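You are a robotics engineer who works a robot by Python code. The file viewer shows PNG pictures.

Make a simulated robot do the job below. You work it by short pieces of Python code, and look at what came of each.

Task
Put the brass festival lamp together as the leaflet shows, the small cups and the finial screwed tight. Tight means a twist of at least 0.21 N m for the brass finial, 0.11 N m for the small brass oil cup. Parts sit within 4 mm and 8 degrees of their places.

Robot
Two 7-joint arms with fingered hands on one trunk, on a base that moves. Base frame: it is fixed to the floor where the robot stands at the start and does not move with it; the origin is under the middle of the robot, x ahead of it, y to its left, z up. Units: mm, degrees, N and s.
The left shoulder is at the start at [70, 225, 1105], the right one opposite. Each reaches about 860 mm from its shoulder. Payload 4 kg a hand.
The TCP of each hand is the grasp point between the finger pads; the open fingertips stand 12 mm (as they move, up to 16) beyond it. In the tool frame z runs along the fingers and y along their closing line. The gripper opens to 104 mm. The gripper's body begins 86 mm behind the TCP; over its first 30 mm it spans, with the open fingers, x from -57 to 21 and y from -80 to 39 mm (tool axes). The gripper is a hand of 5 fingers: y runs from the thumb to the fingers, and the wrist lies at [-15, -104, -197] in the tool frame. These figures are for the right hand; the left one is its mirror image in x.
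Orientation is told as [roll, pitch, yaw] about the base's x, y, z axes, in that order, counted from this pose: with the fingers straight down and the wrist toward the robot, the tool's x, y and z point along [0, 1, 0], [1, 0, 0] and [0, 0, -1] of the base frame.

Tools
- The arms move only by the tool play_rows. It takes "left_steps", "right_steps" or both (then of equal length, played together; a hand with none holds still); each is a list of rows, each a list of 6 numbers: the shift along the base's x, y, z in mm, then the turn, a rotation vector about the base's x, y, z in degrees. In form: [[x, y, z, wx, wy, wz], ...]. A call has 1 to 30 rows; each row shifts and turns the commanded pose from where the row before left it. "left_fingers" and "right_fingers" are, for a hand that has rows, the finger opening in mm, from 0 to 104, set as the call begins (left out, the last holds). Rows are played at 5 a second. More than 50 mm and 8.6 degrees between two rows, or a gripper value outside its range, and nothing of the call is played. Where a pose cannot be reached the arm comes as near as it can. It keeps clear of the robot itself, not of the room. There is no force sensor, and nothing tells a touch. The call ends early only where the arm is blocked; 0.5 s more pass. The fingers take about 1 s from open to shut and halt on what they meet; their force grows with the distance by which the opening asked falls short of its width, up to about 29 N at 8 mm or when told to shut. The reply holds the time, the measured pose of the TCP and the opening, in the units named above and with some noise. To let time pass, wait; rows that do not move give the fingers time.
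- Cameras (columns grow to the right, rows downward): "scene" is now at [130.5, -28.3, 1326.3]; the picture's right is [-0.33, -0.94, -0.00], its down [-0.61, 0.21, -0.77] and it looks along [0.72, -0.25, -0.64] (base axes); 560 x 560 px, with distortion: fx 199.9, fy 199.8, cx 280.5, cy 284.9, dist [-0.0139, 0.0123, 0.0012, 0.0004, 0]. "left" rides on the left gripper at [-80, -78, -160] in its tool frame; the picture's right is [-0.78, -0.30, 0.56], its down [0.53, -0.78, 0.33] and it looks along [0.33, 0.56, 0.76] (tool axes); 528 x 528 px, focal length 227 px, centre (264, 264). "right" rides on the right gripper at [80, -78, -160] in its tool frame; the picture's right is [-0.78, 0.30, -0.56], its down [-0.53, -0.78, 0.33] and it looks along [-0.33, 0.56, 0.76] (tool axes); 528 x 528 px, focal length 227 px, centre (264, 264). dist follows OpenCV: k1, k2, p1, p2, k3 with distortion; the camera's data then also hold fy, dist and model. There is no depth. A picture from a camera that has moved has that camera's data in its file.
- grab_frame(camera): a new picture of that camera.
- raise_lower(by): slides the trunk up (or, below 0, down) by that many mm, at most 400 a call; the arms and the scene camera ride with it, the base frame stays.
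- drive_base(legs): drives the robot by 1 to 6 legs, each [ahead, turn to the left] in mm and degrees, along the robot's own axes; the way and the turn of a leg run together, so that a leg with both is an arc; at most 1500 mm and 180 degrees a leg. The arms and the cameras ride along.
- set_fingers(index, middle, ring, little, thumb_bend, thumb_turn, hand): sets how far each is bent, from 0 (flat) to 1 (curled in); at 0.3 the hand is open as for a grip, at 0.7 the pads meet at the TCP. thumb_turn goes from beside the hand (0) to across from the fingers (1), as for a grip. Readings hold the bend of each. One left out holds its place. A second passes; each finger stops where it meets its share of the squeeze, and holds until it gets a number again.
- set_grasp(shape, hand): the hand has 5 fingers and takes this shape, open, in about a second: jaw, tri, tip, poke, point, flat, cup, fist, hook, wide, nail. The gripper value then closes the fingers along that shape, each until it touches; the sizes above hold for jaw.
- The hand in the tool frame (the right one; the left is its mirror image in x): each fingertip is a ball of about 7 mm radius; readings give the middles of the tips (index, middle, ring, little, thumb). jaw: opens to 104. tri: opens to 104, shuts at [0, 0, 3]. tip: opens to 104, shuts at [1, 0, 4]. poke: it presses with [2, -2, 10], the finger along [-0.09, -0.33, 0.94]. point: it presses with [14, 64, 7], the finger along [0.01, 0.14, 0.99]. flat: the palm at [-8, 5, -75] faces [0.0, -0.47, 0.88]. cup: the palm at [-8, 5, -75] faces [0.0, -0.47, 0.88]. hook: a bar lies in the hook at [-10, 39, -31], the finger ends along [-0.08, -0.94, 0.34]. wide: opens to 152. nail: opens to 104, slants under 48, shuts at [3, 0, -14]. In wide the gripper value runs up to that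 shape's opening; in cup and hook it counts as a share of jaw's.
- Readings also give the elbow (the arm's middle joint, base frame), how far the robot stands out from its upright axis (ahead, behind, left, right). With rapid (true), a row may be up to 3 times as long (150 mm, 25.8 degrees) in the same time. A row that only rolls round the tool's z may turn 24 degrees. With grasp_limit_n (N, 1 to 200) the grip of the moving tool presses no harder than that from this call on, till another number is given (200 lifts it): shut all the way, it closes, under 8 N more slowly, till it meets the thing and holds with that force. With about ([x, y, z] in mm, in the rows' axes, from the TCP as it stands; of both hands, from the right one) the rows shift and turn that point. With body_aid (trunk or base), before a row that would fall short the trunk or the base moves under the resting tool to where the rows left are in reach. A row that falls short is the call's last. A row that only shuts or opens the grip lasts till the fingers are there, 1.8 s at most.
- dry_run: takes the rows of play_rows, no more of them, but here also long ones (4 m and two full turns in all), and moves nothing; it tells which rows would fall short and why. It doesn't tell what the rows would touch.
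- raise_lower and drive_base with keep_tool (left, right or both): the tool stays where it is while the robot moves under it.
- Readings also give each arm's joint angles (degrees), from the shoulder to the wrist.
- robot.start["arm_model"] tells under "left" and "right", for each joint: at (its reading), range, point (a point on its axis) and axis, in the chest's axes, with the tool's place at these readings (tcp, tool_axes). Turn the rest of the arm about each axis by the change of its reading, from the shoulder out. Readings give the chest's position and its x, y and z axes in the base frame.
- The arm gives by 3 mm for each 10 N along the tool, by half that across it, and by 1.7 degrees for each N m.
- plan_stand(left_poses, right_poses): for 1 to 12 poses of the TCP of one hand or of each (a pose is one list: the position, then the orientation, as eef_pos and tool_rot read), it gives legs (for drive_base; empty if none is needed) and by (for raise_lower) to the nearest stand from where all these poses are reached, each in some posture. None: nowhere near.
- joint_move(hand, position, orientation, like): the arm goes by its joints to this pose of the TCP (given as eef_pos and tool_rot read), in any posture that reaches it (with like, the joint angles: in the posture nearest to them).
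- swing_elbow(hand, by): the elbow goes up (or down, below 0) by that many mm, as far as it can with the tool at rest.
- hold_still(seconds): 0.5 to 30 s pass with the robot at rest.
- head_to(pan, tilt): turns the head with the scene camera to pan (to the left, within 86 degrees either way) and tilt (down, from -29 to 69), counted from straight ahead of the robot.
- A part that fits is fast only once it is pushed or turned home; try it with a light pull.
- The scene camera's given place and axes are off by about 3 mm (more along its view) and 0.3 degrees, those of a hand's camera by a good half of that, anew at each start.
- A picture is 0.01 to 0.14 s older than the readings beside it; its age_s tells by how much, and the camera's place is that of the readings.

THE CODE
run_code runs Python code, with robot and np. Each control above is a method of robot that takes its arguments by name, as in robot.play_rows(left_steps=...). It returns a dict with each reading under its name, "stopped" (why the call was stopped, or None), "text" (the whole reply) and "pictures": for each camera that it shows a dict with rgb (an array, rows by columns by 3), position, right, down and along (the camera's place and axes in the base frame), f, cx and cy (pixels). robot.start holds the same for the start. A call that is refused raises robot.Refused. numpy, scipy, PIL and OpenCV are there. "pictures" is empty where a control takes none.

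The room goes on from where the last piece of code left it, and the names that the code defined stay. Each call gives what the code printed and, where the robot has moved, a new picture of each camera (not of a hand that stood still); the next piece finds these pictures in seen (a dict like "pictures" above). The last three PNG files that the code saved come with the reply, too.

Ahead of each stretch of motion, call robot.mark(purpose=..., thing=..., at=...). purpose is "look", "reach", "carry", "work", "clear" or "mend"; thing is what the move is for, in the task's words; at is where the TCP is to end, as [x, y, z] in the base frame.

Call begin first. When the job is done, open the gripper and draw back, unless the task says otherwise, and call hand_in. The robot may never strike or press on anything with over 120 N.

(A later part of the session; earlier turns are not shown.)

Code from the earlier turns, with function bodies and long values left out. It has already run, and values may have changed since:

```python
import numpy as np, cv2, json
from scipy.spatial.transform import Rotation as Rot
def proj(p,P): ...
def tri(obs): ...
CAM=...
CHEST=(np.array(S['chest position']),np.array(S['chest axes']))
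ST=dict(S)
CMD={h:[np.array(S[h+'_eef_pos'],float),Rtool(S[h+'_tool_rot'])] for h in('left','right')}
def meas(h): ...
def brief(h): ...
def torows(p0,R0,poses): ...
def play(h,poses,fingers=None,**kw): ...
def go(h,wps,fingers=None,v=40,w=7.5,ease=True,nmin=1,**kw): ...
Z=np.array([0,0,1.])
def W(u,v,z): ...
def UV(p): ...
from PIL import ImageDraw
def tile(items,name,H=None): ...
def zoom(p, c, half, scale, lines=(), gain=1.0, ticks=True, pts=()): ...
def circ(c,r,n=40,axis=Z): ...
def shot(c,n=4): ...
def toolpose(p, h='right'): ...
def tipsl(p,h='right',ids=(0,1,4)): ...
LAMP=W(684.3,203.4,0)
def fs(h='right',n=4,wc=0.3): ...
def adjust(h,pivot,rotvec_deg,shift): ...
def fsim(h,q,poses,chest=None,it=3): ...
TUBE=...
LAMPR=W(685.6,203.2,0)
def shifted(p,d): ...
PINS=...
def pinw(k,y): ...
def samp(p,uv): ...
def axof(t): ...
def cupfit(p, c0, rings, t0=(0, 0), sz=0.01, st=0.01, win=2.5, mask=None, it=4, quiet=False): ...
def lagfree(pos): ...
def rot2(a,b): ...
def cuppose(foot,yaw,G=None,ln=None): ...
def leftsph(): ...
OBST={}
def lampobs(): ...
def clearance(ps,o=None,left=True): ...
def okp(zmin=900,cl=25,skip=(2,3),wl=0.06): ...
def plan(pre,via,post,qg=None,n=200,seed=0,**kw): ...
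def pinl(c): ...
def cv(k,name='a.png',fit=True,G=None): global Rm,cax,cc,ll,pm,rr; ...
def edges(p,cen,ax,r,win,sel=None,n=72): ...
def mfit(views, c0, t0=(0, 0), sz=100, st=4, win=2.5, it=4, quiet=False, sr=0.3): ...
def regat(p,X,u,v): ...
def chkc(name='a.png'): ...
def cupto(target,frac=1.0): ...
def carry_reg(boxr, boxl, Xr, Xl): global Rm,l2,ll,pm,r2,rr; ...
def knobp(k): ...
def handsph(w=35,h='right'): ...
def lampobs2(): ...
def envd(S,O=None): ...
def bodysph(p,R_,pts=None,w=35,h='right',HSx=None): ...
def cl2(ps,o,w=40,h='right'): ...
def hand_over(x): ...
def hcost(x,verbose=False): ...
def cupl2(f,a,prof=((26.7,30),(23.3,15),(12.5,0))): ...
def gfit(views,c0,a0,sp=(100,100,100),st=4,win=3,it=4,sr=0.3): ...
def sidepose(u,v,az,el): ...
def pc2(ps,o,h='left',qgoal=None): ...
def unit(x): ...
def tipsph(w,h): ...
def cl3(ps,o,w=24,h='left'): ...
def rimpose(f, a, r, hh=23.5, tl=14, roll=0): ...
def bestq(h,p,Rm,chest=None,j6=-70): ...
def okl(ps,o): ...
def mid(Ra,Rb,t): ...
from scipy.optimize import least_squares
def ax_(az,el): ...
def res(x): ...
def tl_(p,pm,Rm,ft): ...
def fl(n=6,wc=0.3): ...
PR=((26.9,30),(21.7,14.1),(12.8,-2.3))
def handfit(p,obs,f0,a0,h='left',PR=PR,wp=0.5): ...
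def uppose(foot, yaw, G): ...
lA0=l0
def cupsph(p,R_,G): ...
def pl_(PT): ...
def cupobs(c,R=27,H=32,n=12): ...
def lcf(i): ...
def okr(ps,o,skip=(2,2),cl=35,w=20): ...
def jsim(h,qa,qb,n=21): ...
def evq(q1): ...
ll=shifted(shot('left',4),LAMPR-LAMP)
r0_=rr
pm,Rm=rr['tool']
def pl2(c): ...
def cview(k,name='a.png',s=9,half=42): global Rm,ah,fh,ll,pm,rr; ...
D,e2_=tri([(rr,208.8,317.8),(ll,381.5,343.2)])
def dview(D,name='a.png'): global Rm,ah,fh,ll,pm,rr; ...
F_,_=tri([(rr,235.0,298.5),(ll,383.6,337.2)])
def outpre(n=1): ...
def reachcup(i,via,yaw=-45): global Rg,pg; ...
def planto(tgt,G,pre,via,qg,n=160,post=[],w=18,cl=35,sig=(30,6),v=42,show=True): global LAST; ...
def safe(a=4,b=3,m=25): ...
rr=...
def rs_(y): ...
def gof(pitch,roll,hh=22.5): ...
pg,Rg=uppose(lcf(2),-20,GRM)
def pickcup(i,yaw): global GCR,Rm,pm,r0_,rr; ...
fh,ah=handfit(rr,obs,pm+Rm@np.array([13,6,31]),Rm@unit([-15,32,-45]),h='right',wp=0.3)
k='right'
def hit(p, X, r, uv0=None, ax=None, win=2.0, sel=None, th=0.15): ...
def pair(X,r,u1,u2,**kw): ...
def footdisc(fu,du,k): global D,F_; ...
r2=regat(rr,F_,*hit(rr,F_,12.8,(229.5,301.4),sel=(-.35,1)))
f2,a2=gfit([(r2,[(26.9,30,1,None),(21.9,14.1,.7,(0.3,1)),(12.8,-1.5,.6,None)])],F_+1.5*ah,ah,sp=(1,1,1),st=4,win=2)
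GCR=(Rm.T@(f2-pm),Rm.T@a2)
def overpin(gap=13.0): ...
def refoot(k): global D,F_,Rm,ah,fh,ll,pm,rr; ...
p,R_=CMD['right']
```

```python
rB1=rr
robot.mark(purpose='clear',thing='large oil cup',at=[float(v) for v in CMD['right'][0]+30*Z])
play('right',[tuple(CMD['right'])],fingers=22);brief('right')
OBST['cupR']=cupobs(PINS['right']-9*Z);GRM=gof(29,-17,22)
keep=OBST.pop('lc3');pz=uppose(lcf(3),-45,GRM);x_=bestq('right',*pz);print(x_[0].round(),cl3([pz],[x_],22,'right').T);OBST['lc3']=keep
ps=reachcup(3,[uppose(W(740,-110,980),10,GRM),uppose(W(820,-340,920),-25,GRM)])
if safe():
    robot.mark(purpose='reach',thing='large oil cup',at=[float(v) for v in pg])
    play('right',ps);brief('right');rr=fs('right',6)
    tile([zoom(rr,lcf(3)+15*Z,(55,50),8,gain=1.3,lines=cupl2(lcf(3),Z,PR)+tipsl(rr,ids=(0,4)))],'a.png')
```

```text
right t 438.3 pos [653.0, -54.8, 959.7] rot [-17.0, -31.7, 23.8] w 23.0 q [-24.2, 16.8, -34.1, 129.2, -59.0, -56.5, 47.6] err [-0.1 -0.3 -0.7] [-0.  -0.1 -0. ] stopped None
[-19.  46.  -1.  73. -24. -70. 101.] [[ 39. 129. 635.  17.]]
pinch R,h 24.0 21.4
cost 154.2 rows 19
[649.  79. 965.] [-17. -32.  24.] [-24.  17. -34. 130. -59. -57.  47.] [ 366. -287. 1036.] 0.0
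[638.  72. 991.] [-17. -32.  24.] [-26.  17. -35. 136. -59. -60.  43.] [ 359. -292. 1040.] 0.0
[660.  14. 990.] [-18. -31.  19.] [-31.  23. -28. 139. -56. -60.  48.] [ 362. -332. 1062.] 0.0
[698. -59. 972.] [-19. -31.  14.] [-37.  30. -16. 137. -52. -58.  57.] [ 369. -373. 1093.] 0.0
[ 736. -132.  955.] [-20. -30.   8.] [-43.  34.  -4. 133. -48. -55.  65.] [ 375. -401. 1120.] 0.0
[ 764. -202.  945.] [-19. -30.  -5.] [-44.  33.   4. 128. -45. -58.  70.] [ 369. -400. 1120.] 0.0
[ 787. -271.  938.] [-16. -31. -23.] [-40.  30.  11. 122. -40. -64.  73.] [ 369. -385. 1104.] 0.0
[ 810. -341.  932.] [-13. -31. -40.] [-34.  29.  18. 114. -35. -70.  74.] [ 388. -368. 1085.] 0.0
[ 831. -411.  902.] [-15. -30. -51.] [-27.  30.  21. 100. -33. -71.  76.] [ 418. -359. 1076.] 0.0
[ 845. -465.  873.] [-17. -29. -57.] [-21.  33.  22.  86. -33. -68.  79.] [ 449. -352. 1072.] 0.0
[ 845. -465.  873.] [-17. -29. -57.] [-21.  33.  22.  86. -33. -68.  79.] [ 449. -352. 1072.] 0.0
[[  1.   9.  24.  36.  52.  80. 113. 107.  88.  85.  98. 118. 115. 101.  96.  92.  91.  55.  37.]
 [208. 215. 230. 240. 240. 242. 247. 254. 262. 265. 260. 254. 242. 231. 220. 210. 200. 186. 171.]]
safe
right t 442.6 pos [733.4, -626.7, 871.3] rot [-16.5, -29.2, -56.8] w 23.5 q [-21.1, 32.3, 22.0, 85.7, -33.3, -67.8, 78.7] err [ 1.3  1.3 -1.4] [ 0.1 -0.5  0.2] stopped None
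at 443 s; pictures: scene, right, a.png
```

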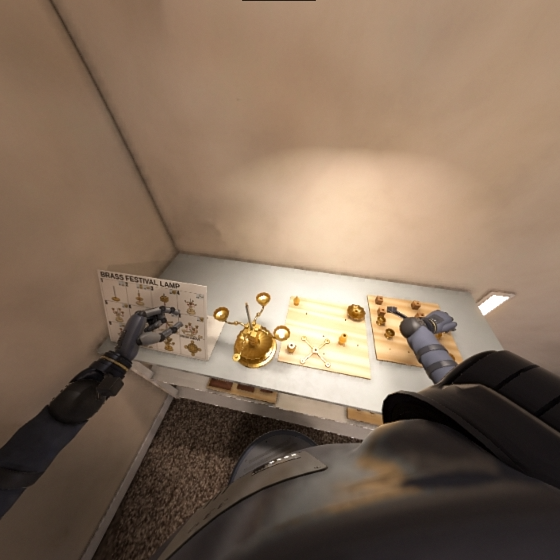

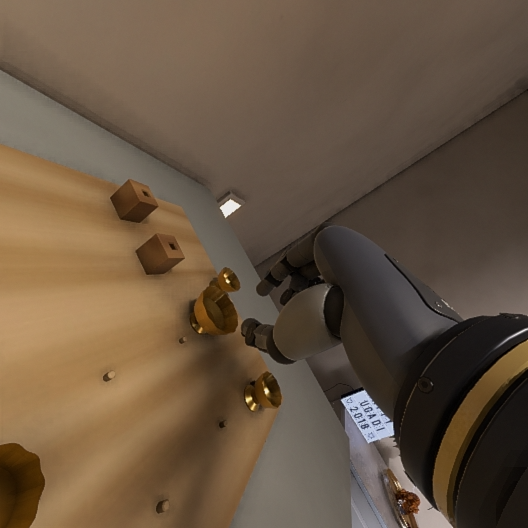

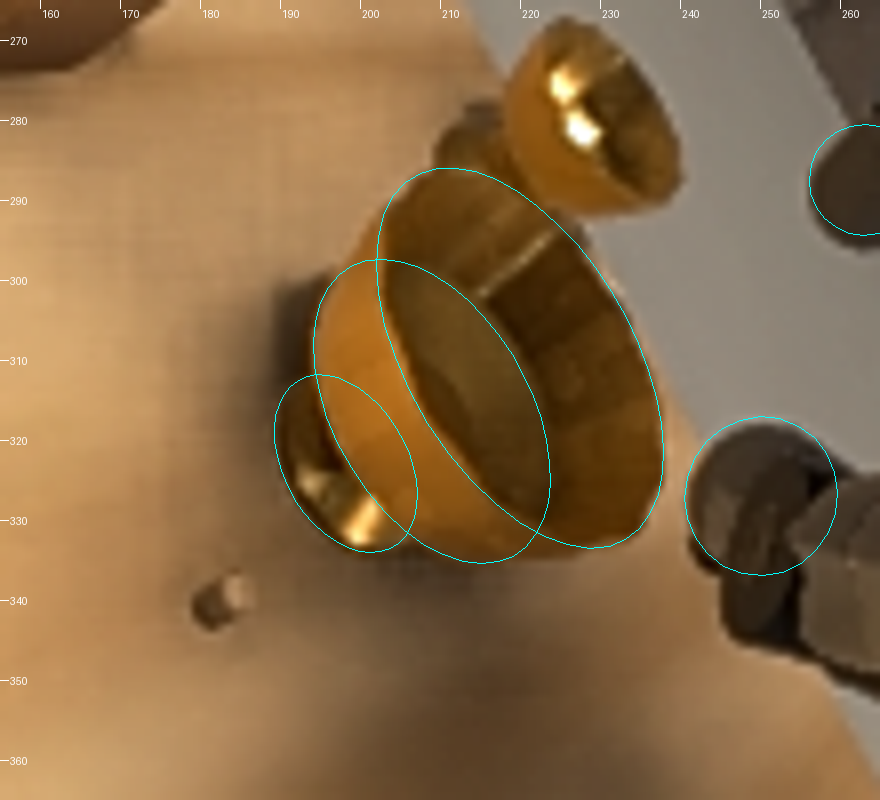

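```python
rS4=rr;pickcup(3,-45);rS5=r0_;rS6=rr
```

```text
right t 444.1 pos [731.8, -634.8, 817.5] rot [-16.5, -29.2, -56.8] w 23.5 q [-16.5, 30.5, 18.7, 73.2, -39.4, -61.0, 86.1] err [-0.4 -0.2 -0.2] [ 0.1 -0.5  0.2] stopped None
right t 445.6 pos [731.7, -634.8, 817.6] rot [-16.5, -29.2, -56.8] w 0.2 q [-16.5, 30.5, 18.7, 73.2, -39.4, -61.0, 86.1] err [-0.5 -0.2 -0.1] [ 0.1 -0.5  0.2] stopped None
right t 446.9 pos [732.0, -634.5, 852.8] rot [-16.5, -29.2, -56.8] w 0.1 q [-19.9, 32.0, 21.0, 81.3, -34.9, -65.0, 81.3] err [-0.2  0.1  0.1] [ 0.1 -0.5  0.2] stopped None
[[3.5, 2.9, 4.4], [0.6, -9.2, 3.5]]
at 447 s; pictures: scene, right, a.png
```

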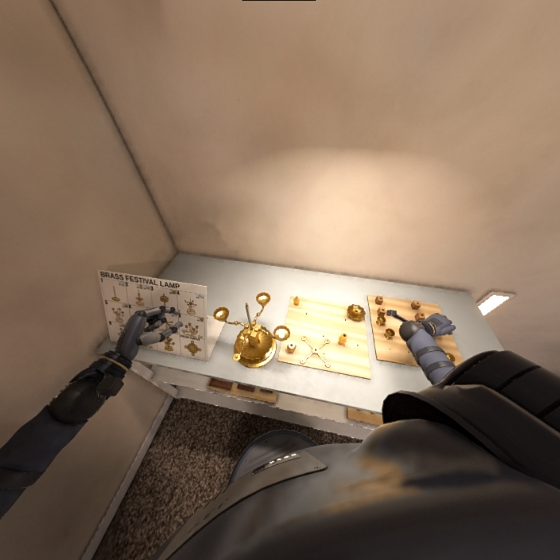

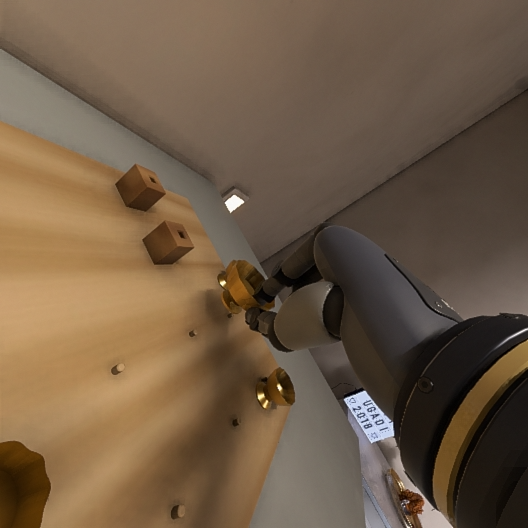

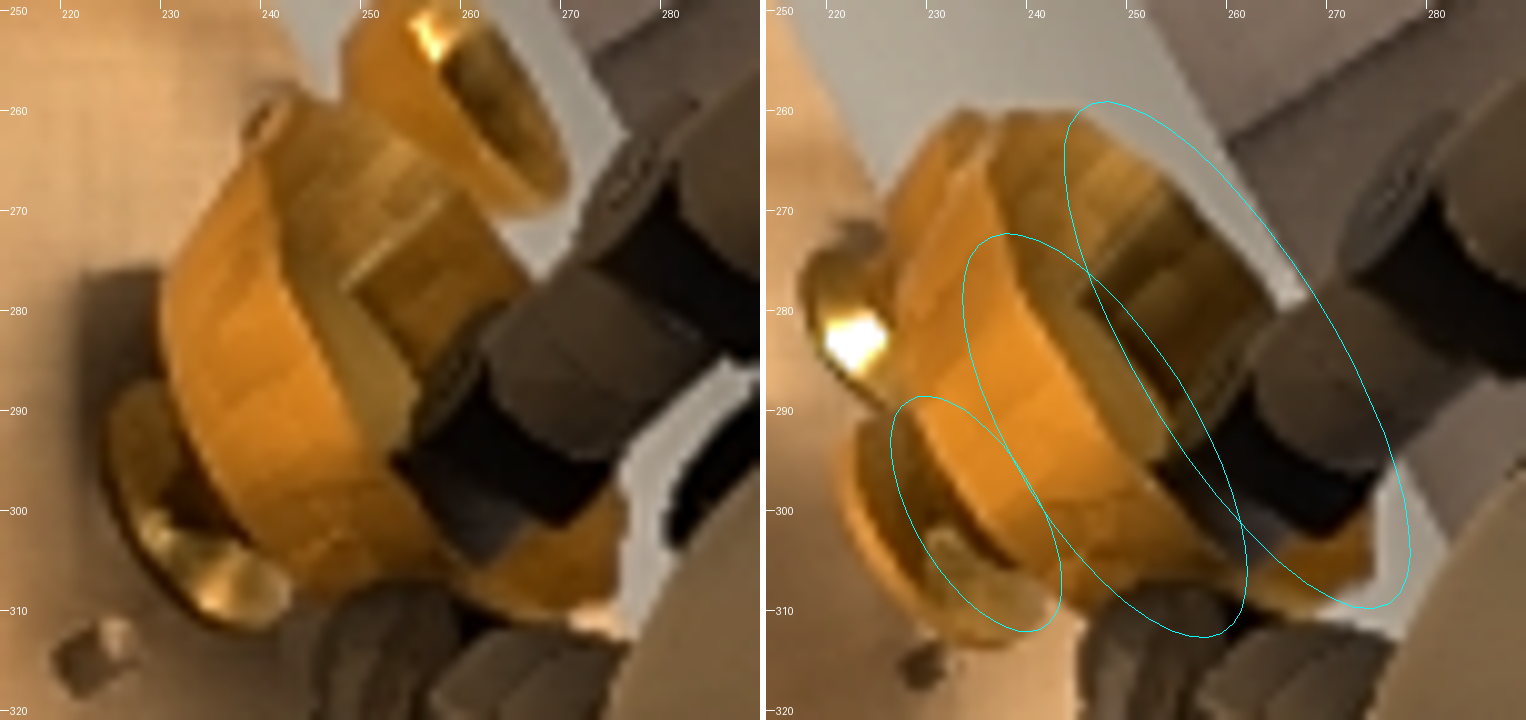

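```python
obs=[(0,(240,259.7)),(0,(236.3,263)),(0,(238.3,275)),(0,(245,287)),(0,(252,296)),(0,(249,263.5)),(0,(257,269.5)),(0,(264,278)),(0,(274.5,303)),(0,(272,309.5)),(1,(226.5,282)),(1,(230,293)),(1,(237,303)),(1,(245,310)),(2,(220.8,297)),(2,(224.5,290.5)),(2,(224,306)),(2,(230,312)),(2,(236,313.8))]
fh,ah=handfit(rr,obs,pm+Rm@np.array([13,6,31]),Rm@unit([-15,32,-45]),h='right',wp=0.3);print(UV(ah)*57.3,Rm.T@(fh-pm),Rm.T@ah*57.3)
tile([zoom(rr,(250,288),(36,34),11,gain=1.9,lines=cupl2(fh,ah,PR)+tipsl(rr,ids=(0,4)))],'a.png')
GCR=(Rm.T@(fh-pm),Rm.T@ah);k='front'
OBST['lefthand']=list(bodysph(*CMD['left'],fsim('left',ST['left_joint angles'],[CMD['left']])[0][1],HSx=tipsph(18,'left')))
for yaw in(45,60,75,90,105):
    pz=uppose(PINS[k]-7*Z,yaw,GCR);x_=bestq('right',*pz);print(yaw,UV(pz[0]+pz[1]@CAM['right']['p']).round(),x_[0].round(),x_[1][3].round(),x_[1][5].round(),cl3([pz],[x_],14,'right').T)
print(UV(CHEST[0]))
```

```text
res [ 0.4  0.   0.   0.4  0.6  0.5  0.4  0.4  0.1  0.4  0.3  0.6  0.3  0.2  0.2  0.2  0.3  0.1  0.4 -0.6] pinch h 20.4
[ 3.5 -0.  57.2] [13.6  4.5 30.3] [-11.5  30.1 -47.4]
45 [ 389.  184. 1037.] [ -5.  14. -61. 120. -59. -71.  52.] [ 439. -216. 1010.] [ 410.   87. 1073.] [[ 14. 219. 182. 163.]]
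60 [ 404.  136. 1037.] [ 14.  31. -76. 125. -44. -69.  61.] [ 564. -240. 1050.] [ 450.   48. 1073.] [[ 14. 188. 180. 163.]]
75 [ 432.   93. 1037.] [  57.   37. -118.  127.  -36.  -70.   88.] [ 707. -185. 1176.] [ 498.   20. 1073.] [[ 14. 159. 178. 163.]]
90 [ 469.   60. 1037.] [  70.   40. -128.  125.  -43.  -52.   98.] [ 731. -192. 1233.] [ 552.    6. 1073.] [[ 14. 140. 176. 163.]]
105 [ 514.   37. 1037.] [-10.  15. -16. 119.  60. -51. -63.] [ 428. -240. 1015.] [ 608.    7. 1073.] [[ 14. 119. 173. 163.]]
[ 238.3   -1.  1333.5]
at 447 s; pictures: a.png
```

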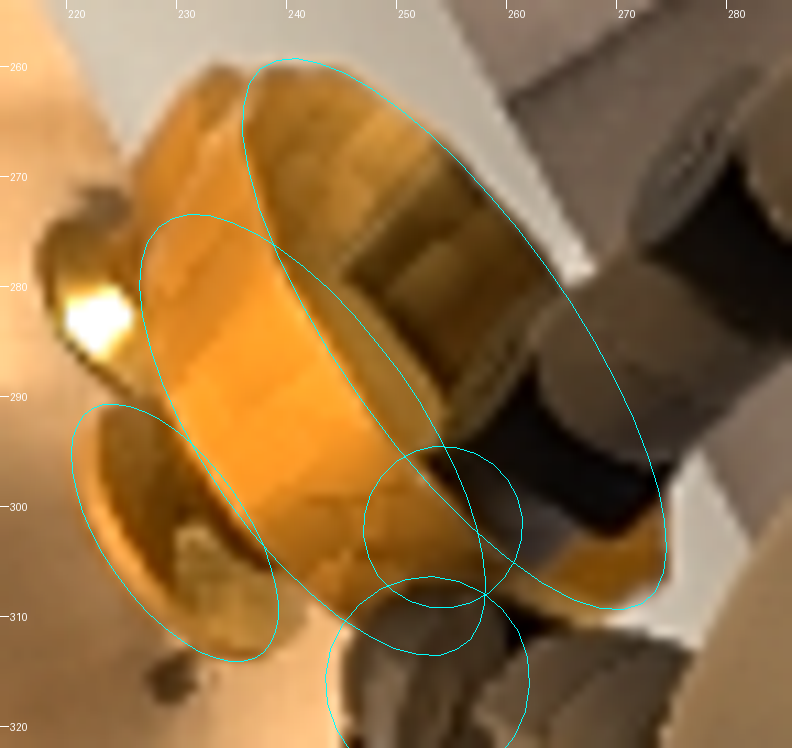

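```python
tgt=uppose(PINS[k]+W(-2,-1,16),60,GCR)
ps=planto(tgt,GCR,[],[uppose(W(800,-330,910),-15,GCR),uppose(W(660,-30,1000),30,GCR)],bestq('right',*tgt)[0],post=[uppose(PINS[k]+W(-2,-30,32),58,GCR)],v=42)
d_=robot.dry_run(right_steps=torows(*CMD['right'],ps));print(d_['text'][:300])
if safe(2,3) and d_['text'].startswith('every row'):
    robot.mark(purpose='carry',thing='large oil cup',at=[float(v) for v in tgt[0]])
    play('right',ps);brief('right');cview(k)
```

```text
cost 177.5 rows 21
[ 841. -454.  862.] [-18. -29. -55.] [-21.  31.  20.  86. -35. -67.  79.] [ 444. -347. 1067.] 0.0
[ 818. -384.  898.] [-21. -29. -46.] [-26.  29.  16. 102. -37. -75.  72.] [ 417. -349. 1068.] 0.0
[ 795. -314.  934.] [-25. -29. -38.] [-27.  28.  10. 115. -40. -83.  65.] [ 406. -346. 1066.] 0.0
[ 753. -247.  945.] [-25. -28. -28.] [-31.  25.   2. 125. -46. -85.  62.] [ 381. -346. 1068.] 0.0
[ 704. -181.  946.] [-25. -26. -18.] [-34.  23. -10. 132. -54. -85.  61.] [ 356. -343. 1071.] 0.0
[ 655. -115.  948.] [-24. -25.  -9.] [-36.  21. -23. 134. -64. -83.  59.] [ 337. -334. 1069.] 0.0
[606. -49. 949.] [-23. -24.   1.] [-35.  17. -36. 134. -72. -82.  56.] [ 322. -317. 1064.] 0.0
[582.  16. 960.] [-21. -25.  13.] [-32.  17. -44. 134. -72. -76.  51.] [ 330. -307. 1055.] 0.0
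[577.  81. 977.] [-17. -27.  27.] [-26.  19. -48. 136. -64. -67.  45.] [ 362. -300. 1043.] 0.0
[572. 145. 995.] [-14. -30.  41.] [-17.  21. -50. 136. -50. -59.  38.] [ 408. -284. 1031.] 0.0
[571. 196. 985.] [-14. -32.  48.] [-10.  19. -51. 129. -43. -54.  36.] [ 435. -254. 1019.] 0.0
[571. 196. 985.] [-14. -32.  48.] [-10.  19. -51. 129. -43. -54.  36.] [ 435. -254. 1019.] 0.0
[[ 63.  79.  76.  84. 103. 123. 118. 100.  96. 104. 123. 117.  93.  79.  63.  54.  50.  61.  71.  52.  33.]
 [166. 179. 181. 189. 201. 218. 219. 218. 221. 226. 235. 245. 257. 269. 271. 269. 264. 254. 242. 223. 210.]]
every row is in reach
right fingertips at the last pose, as now bent (base frame): [[600.0, 81.0, 982.0], [573.0, 55.0, 1035.0], [579.0, 40.0, 1042.0], [583.0, 29.0, 1048.0], [596.0, 71.0, 978.0]]
safe
right t 451.6 pos [599.5, 75.0, 985.9] rot [-13.6, -31.8, 48.2] w 0.1 q [-9.2, 19.6, -51.6, 129.5, -42.6, -54.8, 35.7] err [ 0.  -0.5  0.9] [ 0.2 -0.   0. ] stopped None
foot-pin [-1.7 -1.6 14.5] tilt [-0.  -0.1] [[3.5, 2.9, 4.4], [2.2, -8.4, 3.0]]
at 452 s; pictures: scene, right, a.png
```

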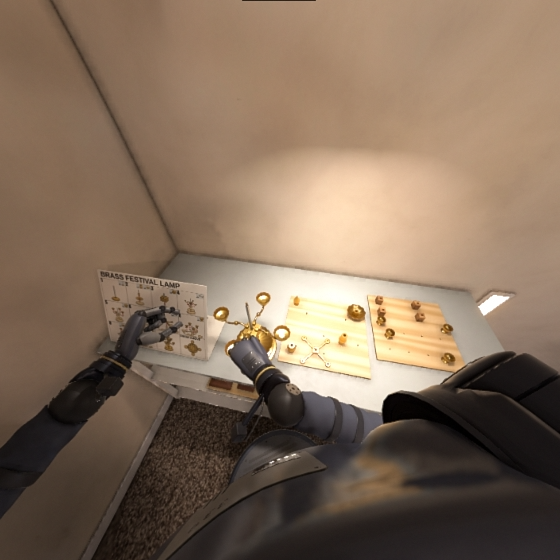

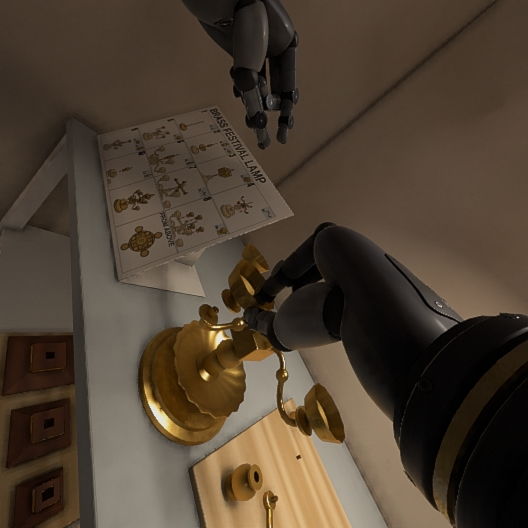

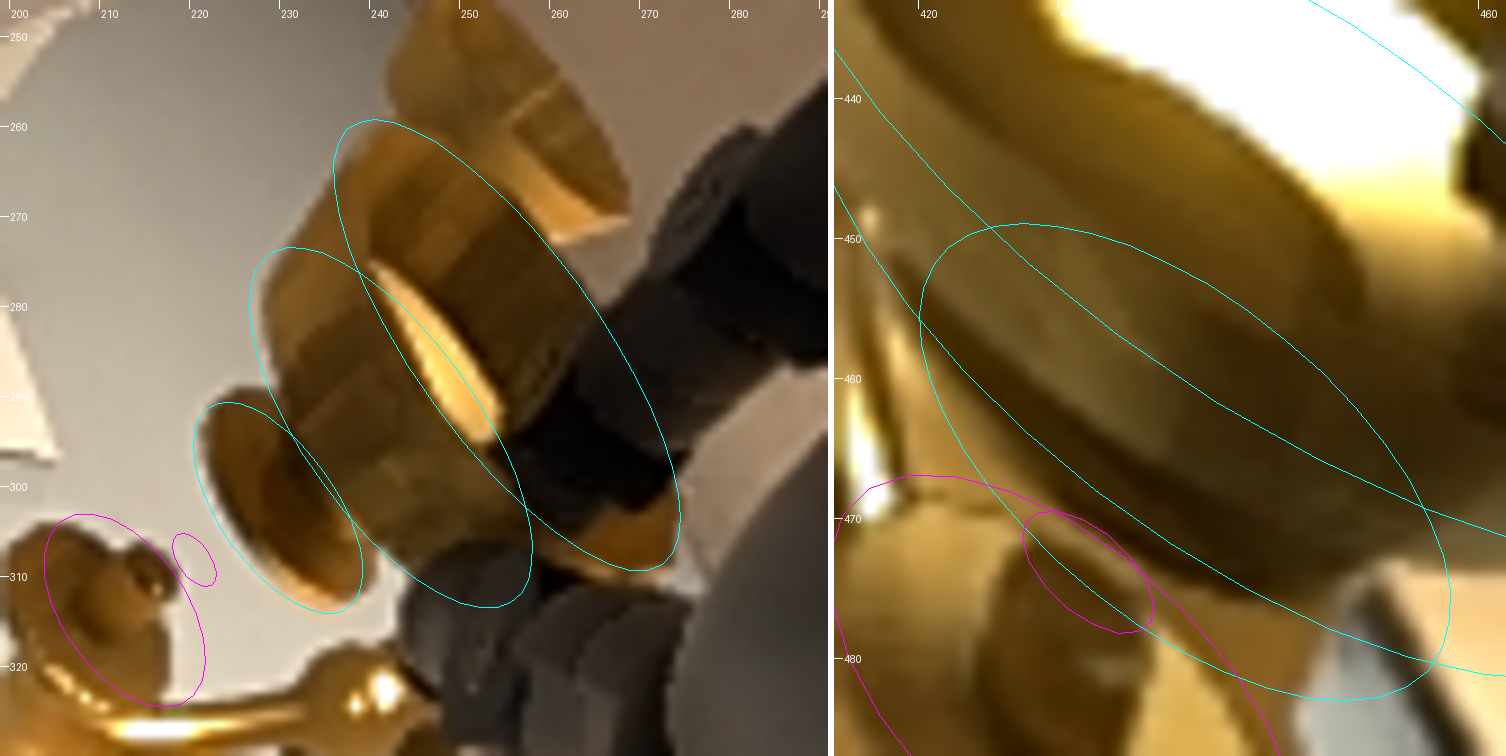

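```python
D,a,b,e=pair(PINS[k]-10*Z,12.2,(208.8,315.3),(429.5,485.5),win=2.5);print(UV(D),a,b,e)
r2=regat(rr,D,*a);l2=regat(ll,D,*b)
f2,a2=gfit([(r2,[(26.9,30,1,None),(21.9,14.1,.7,(0.3,1)),(12.8,-1.5,.8,(-.3,1))]),(l2,[(26.9,30,1,None),(21.9,14.1,.7,(0.3,1))])],fh+W(1.5,0,2),ah,sp=(5,5,5),st=4,win=3.5)
F_=f2-1.5*a2;print(UV(F_-D),UV(a2)*57.3)
ln=cupl2(f2,a2,((26.9,30),(21.9,14.1),(12.8,-1.5)))+[(circ(D,12.2,40),1)]
tile([zoom(r2,(240,290),(44,40),9,gain=1.6,lines=ln),zoom(l2,(445,455),(60,55),7,gain=1.4,lines=ln)],'a.png')
```

```text
[578.3 219.3 931. ] [209.1 314.8] [428.7 483.9] [[1.1, 0.0], [-0.2, 1.5]]
gfit [ 0.1 -2.6 -2.3 -3.2  0.7] n [54, 26, 34, 47, 28] res 0.26
[ 2.2 -0.6 27.4] [ 1.1 -3.2 57.2]
at 452 s; pictures: a.png
```

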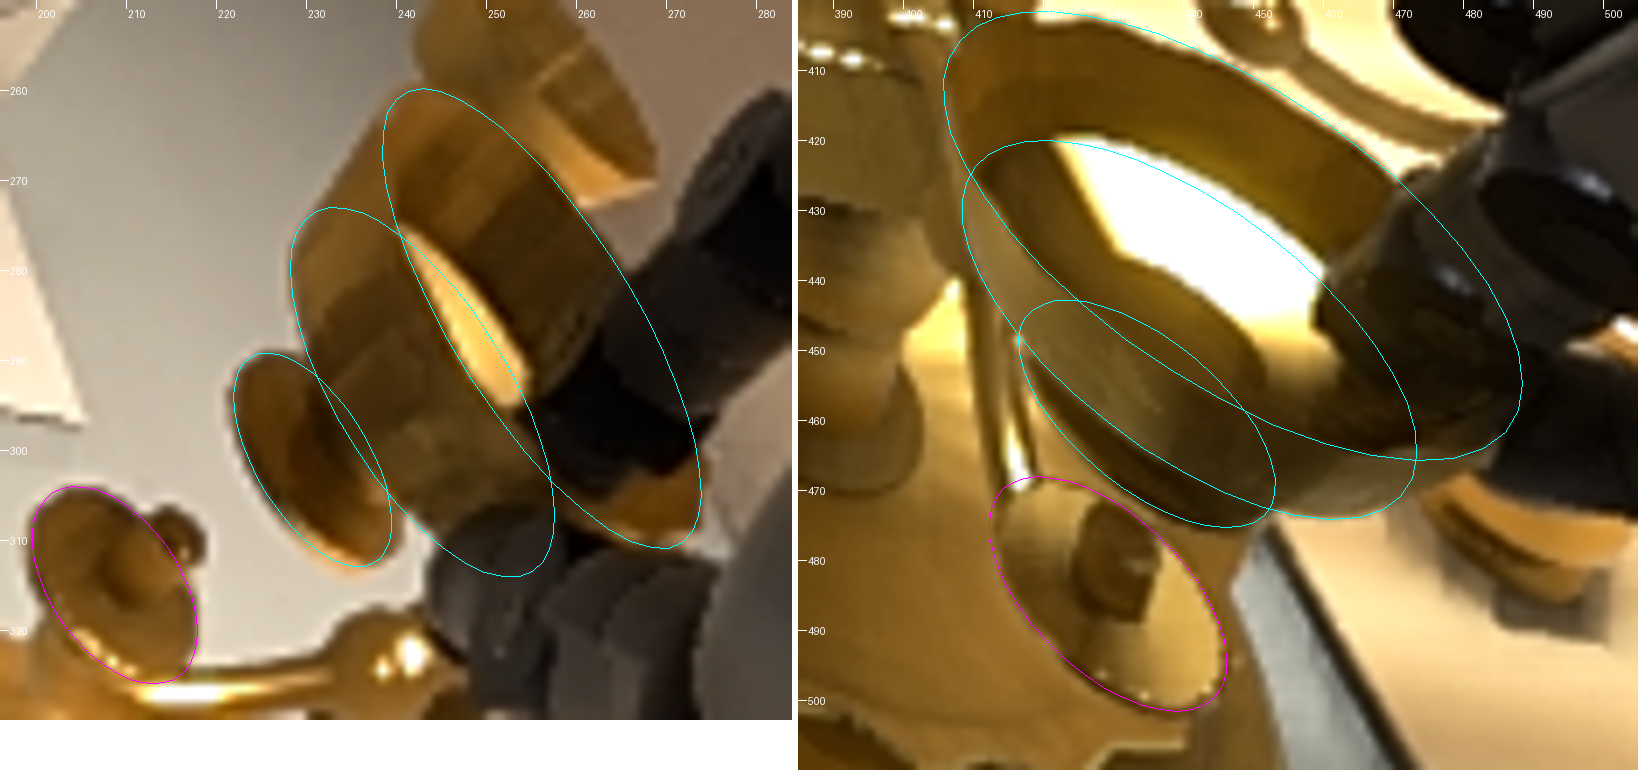

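```python
GCR=(Rm.T@(f2-pm),Rm.T@a2);Dl=b
overpin()
rr=fs('right',6);ll=shifted(shot('left',6),LAMPR-LAMP);pm,Rm=rr['tool'];fh,ah=pm+Rm@GCR[0],Rm@GCR[1]
a=hit(rr,D,12.2,sel=(-.6,1),win=2.5);r2=regat(rr,D,*a);l2=regat(ll,D,*Dl)
f2,a2=gfit([(r2,[(26.9,30,1,None),(21.9,14.1,.7,(0.3,1)),(12.8,-1.5,.8,(-.3,1))]),(l2,[(26.9,30,1,None),(21.9,14.1,.7,(0.3,1))])],fh,ah,sp=(5,5,5),st=4,win=3)
F_=f2-1.5*a2;print(UV(F_-D),UV(a2)*57.3)
ln=cupl2(f2,a2,((26.9,30),(21.9,14.1),(12.8,-1.5)))+[(circ(D,12.2,40),1)]
tile([zoom(r2,(240,290),(40,36),10,gain=1.6,lines=ln),zoom(l2,(440,465),(55,50),7,gain=1.4,lines=ln)],'a.png')
```

```text
right t 452.5 pos [596.8, 77.3, 971.6] rot [-15.1, -30.3, 48.9] w 0.1 q [-9.4, 18.7, -52.3, 127.5, -43.7, -55.0, 35.3] err [-0.6  0.3 -0.4] [ 0.2  0.2 -0. ] stopped None
gfit [-0.1  1.2  1.6  1.3 -0.2] n [55, 25, 26, 34, 24] res 0.26
[-2.  -0.6 14.6] [ 0.1 -0.1 57.3]
at 453 s; pictures: scene, right, a.png
```

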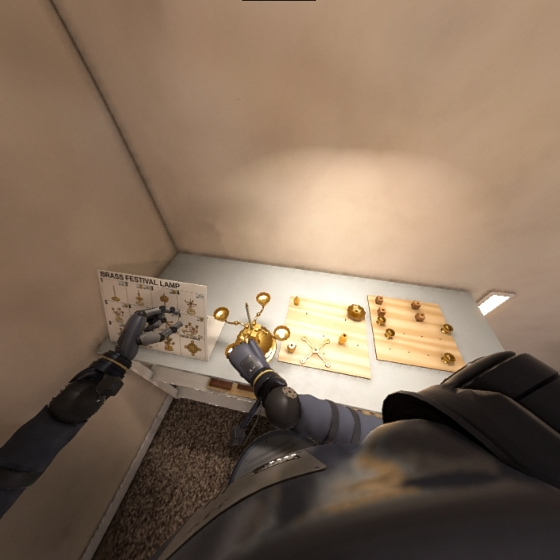

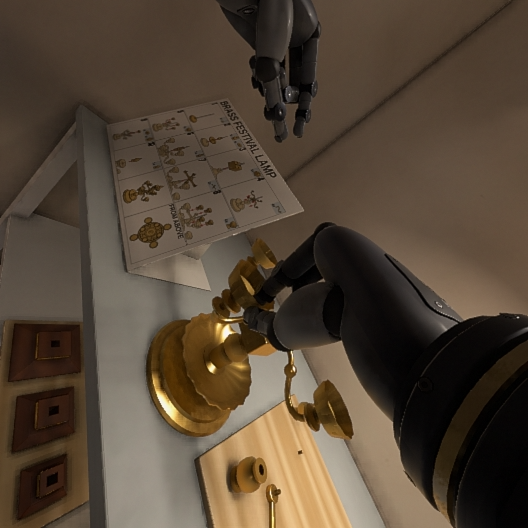

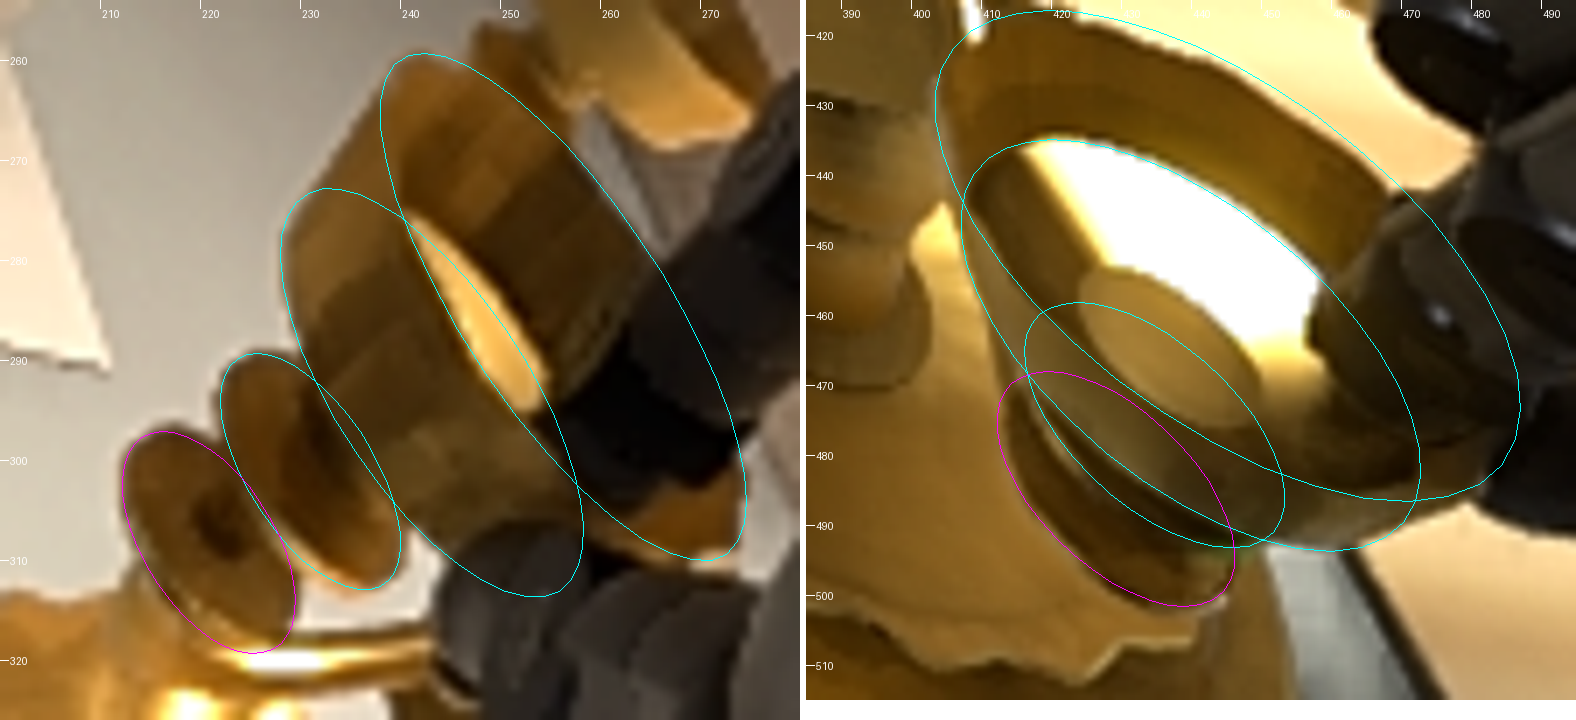

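```python
p,R_=CMD['right'];robot.mark(purpose='work',thing='large oil cup',at=[float(v) for v in p-12.5*Z])
go('right',[(p+W(1.2,0.4,-2),R_),(p+W(1.2,0.4,-12.8),R_)],v=2.6);dview(D)
```

```text
right t 454.4 pos [597.1, 78.7, 959.3] rot [-15.2, -30.3, 48.9] w 0.1 q [-9.9, 18.9, -51.8, 125.3, -45.0, -52.8, 37.2] err [-1.6  1.6  0.1] [ 0.1  0.2 -0.1] stopped None
foot-disc (model) [0.3 0.5 0.5] [[3.5, 2.9, 4.4], [2.2, -8.4, 3.0]]
at 454 s; pictures: scene, right, a.png
```

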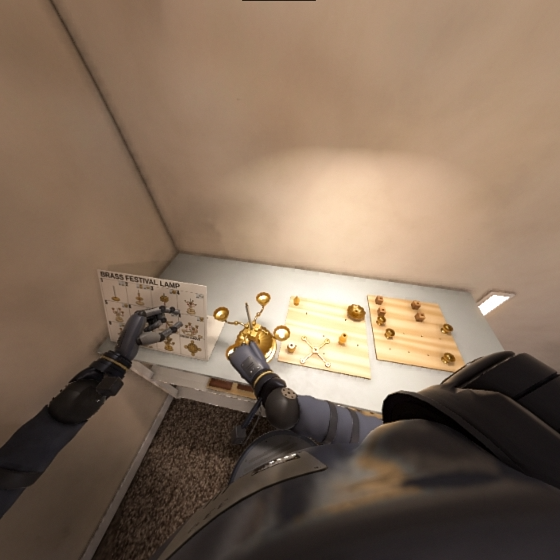

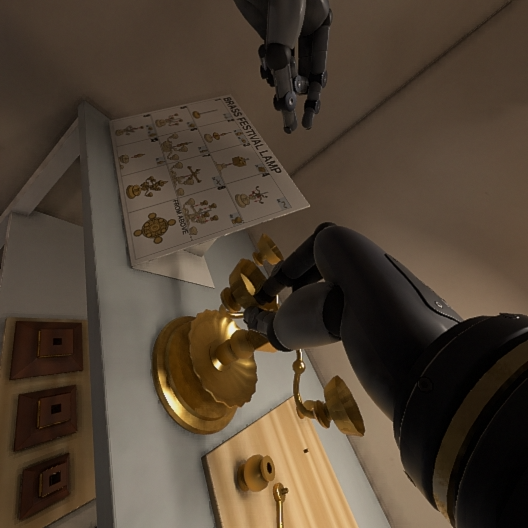

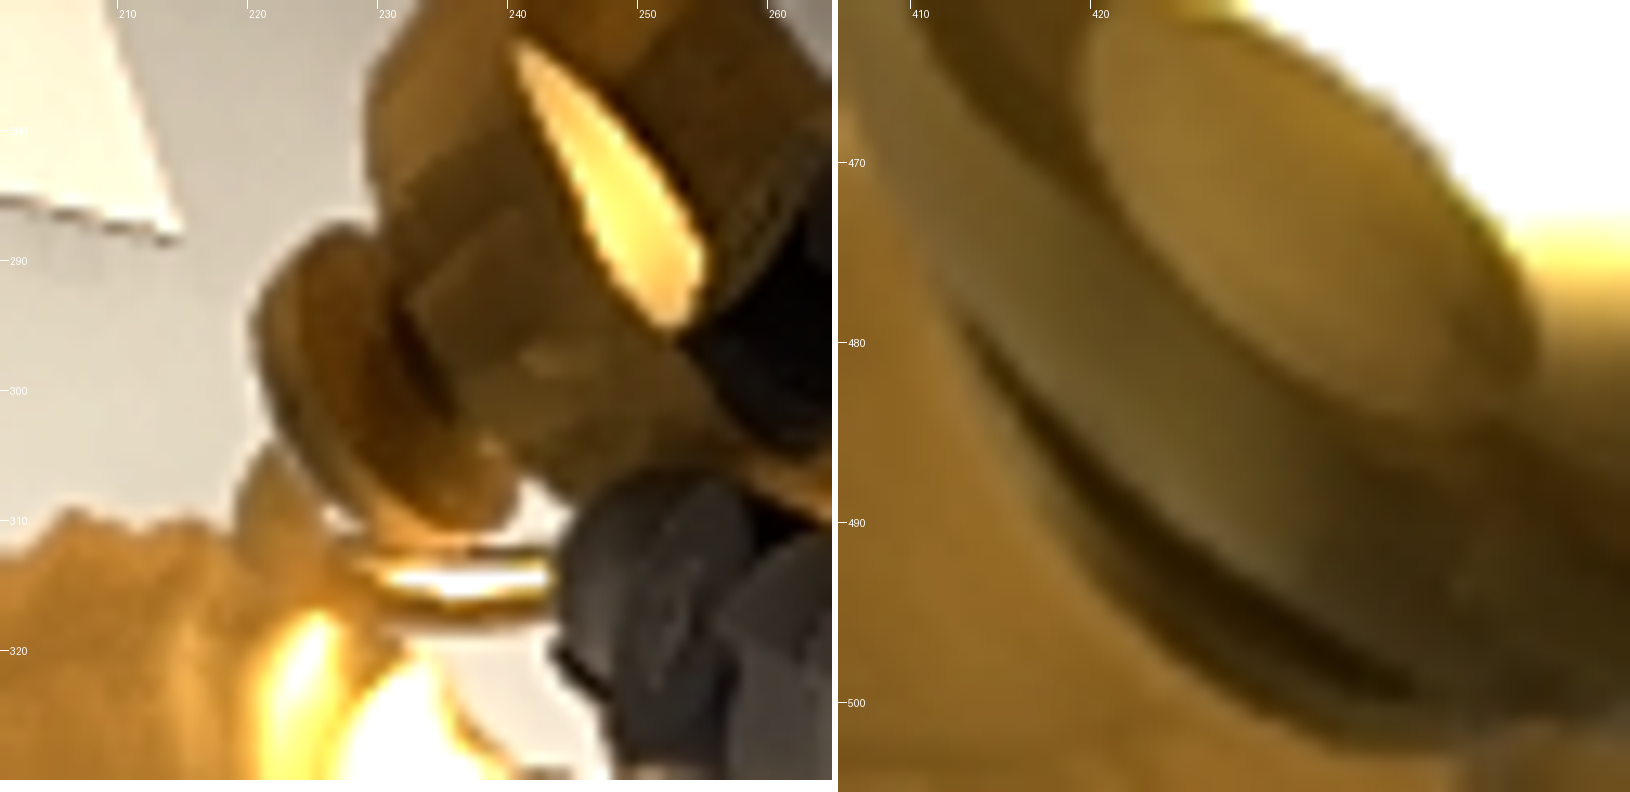

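```python
robot.mark(purpose='clear',thing='large oil cup',at=[float(v) for v in CMD['right'][0]+30*Z])
play('right',[tuple(CMD['right'])],fingers=22);brief('right');OBST['cupN']=cupobs(PINS['front']-9*Z)
print(TUBE if not callable(TUBE) else '')
tile([zoom(rB1,(280,450),(32,30),12,gain=1.3),zoom(rB1,(205,440),(62,85),5,gain=1.3)],'a.png')
tile([zoom(lA0,(140,100),(130,100),5,gain=2.2)],'b.png')
```

```text
right t 455.9 pos [597.8, 77.4, 957.8] rot [-15.1, -30.3, 48.9] w 25.3 q [-9.9, 18.8, -51.8, 125.2, -45.0, -52.8, 37.3] err [-0.9  0.3 -1.4] [ 0.2  0.2 -0. ] stopped None
[[  5.    0.   -4.5]
 [ 11.    0.    0. ]
 [ 17.    0.    3.5]
 [ 23.    0.    4.3]
 [ 30.    0.    2.5]
 [ 40.    0.   -3. ]
 [ 50.    0.  -10.5]
 [ 60.    0.  -17. ]
 [ 70.    0.  -20.3]
 [ 79.    0.  -19. ]
 [ 86.    0.  -13.5]
 [ 90.    0.   -6. ]
 [ 91.    0.    0. ]]
at 456 s; pictures: scene, right, a.png, b.png
```

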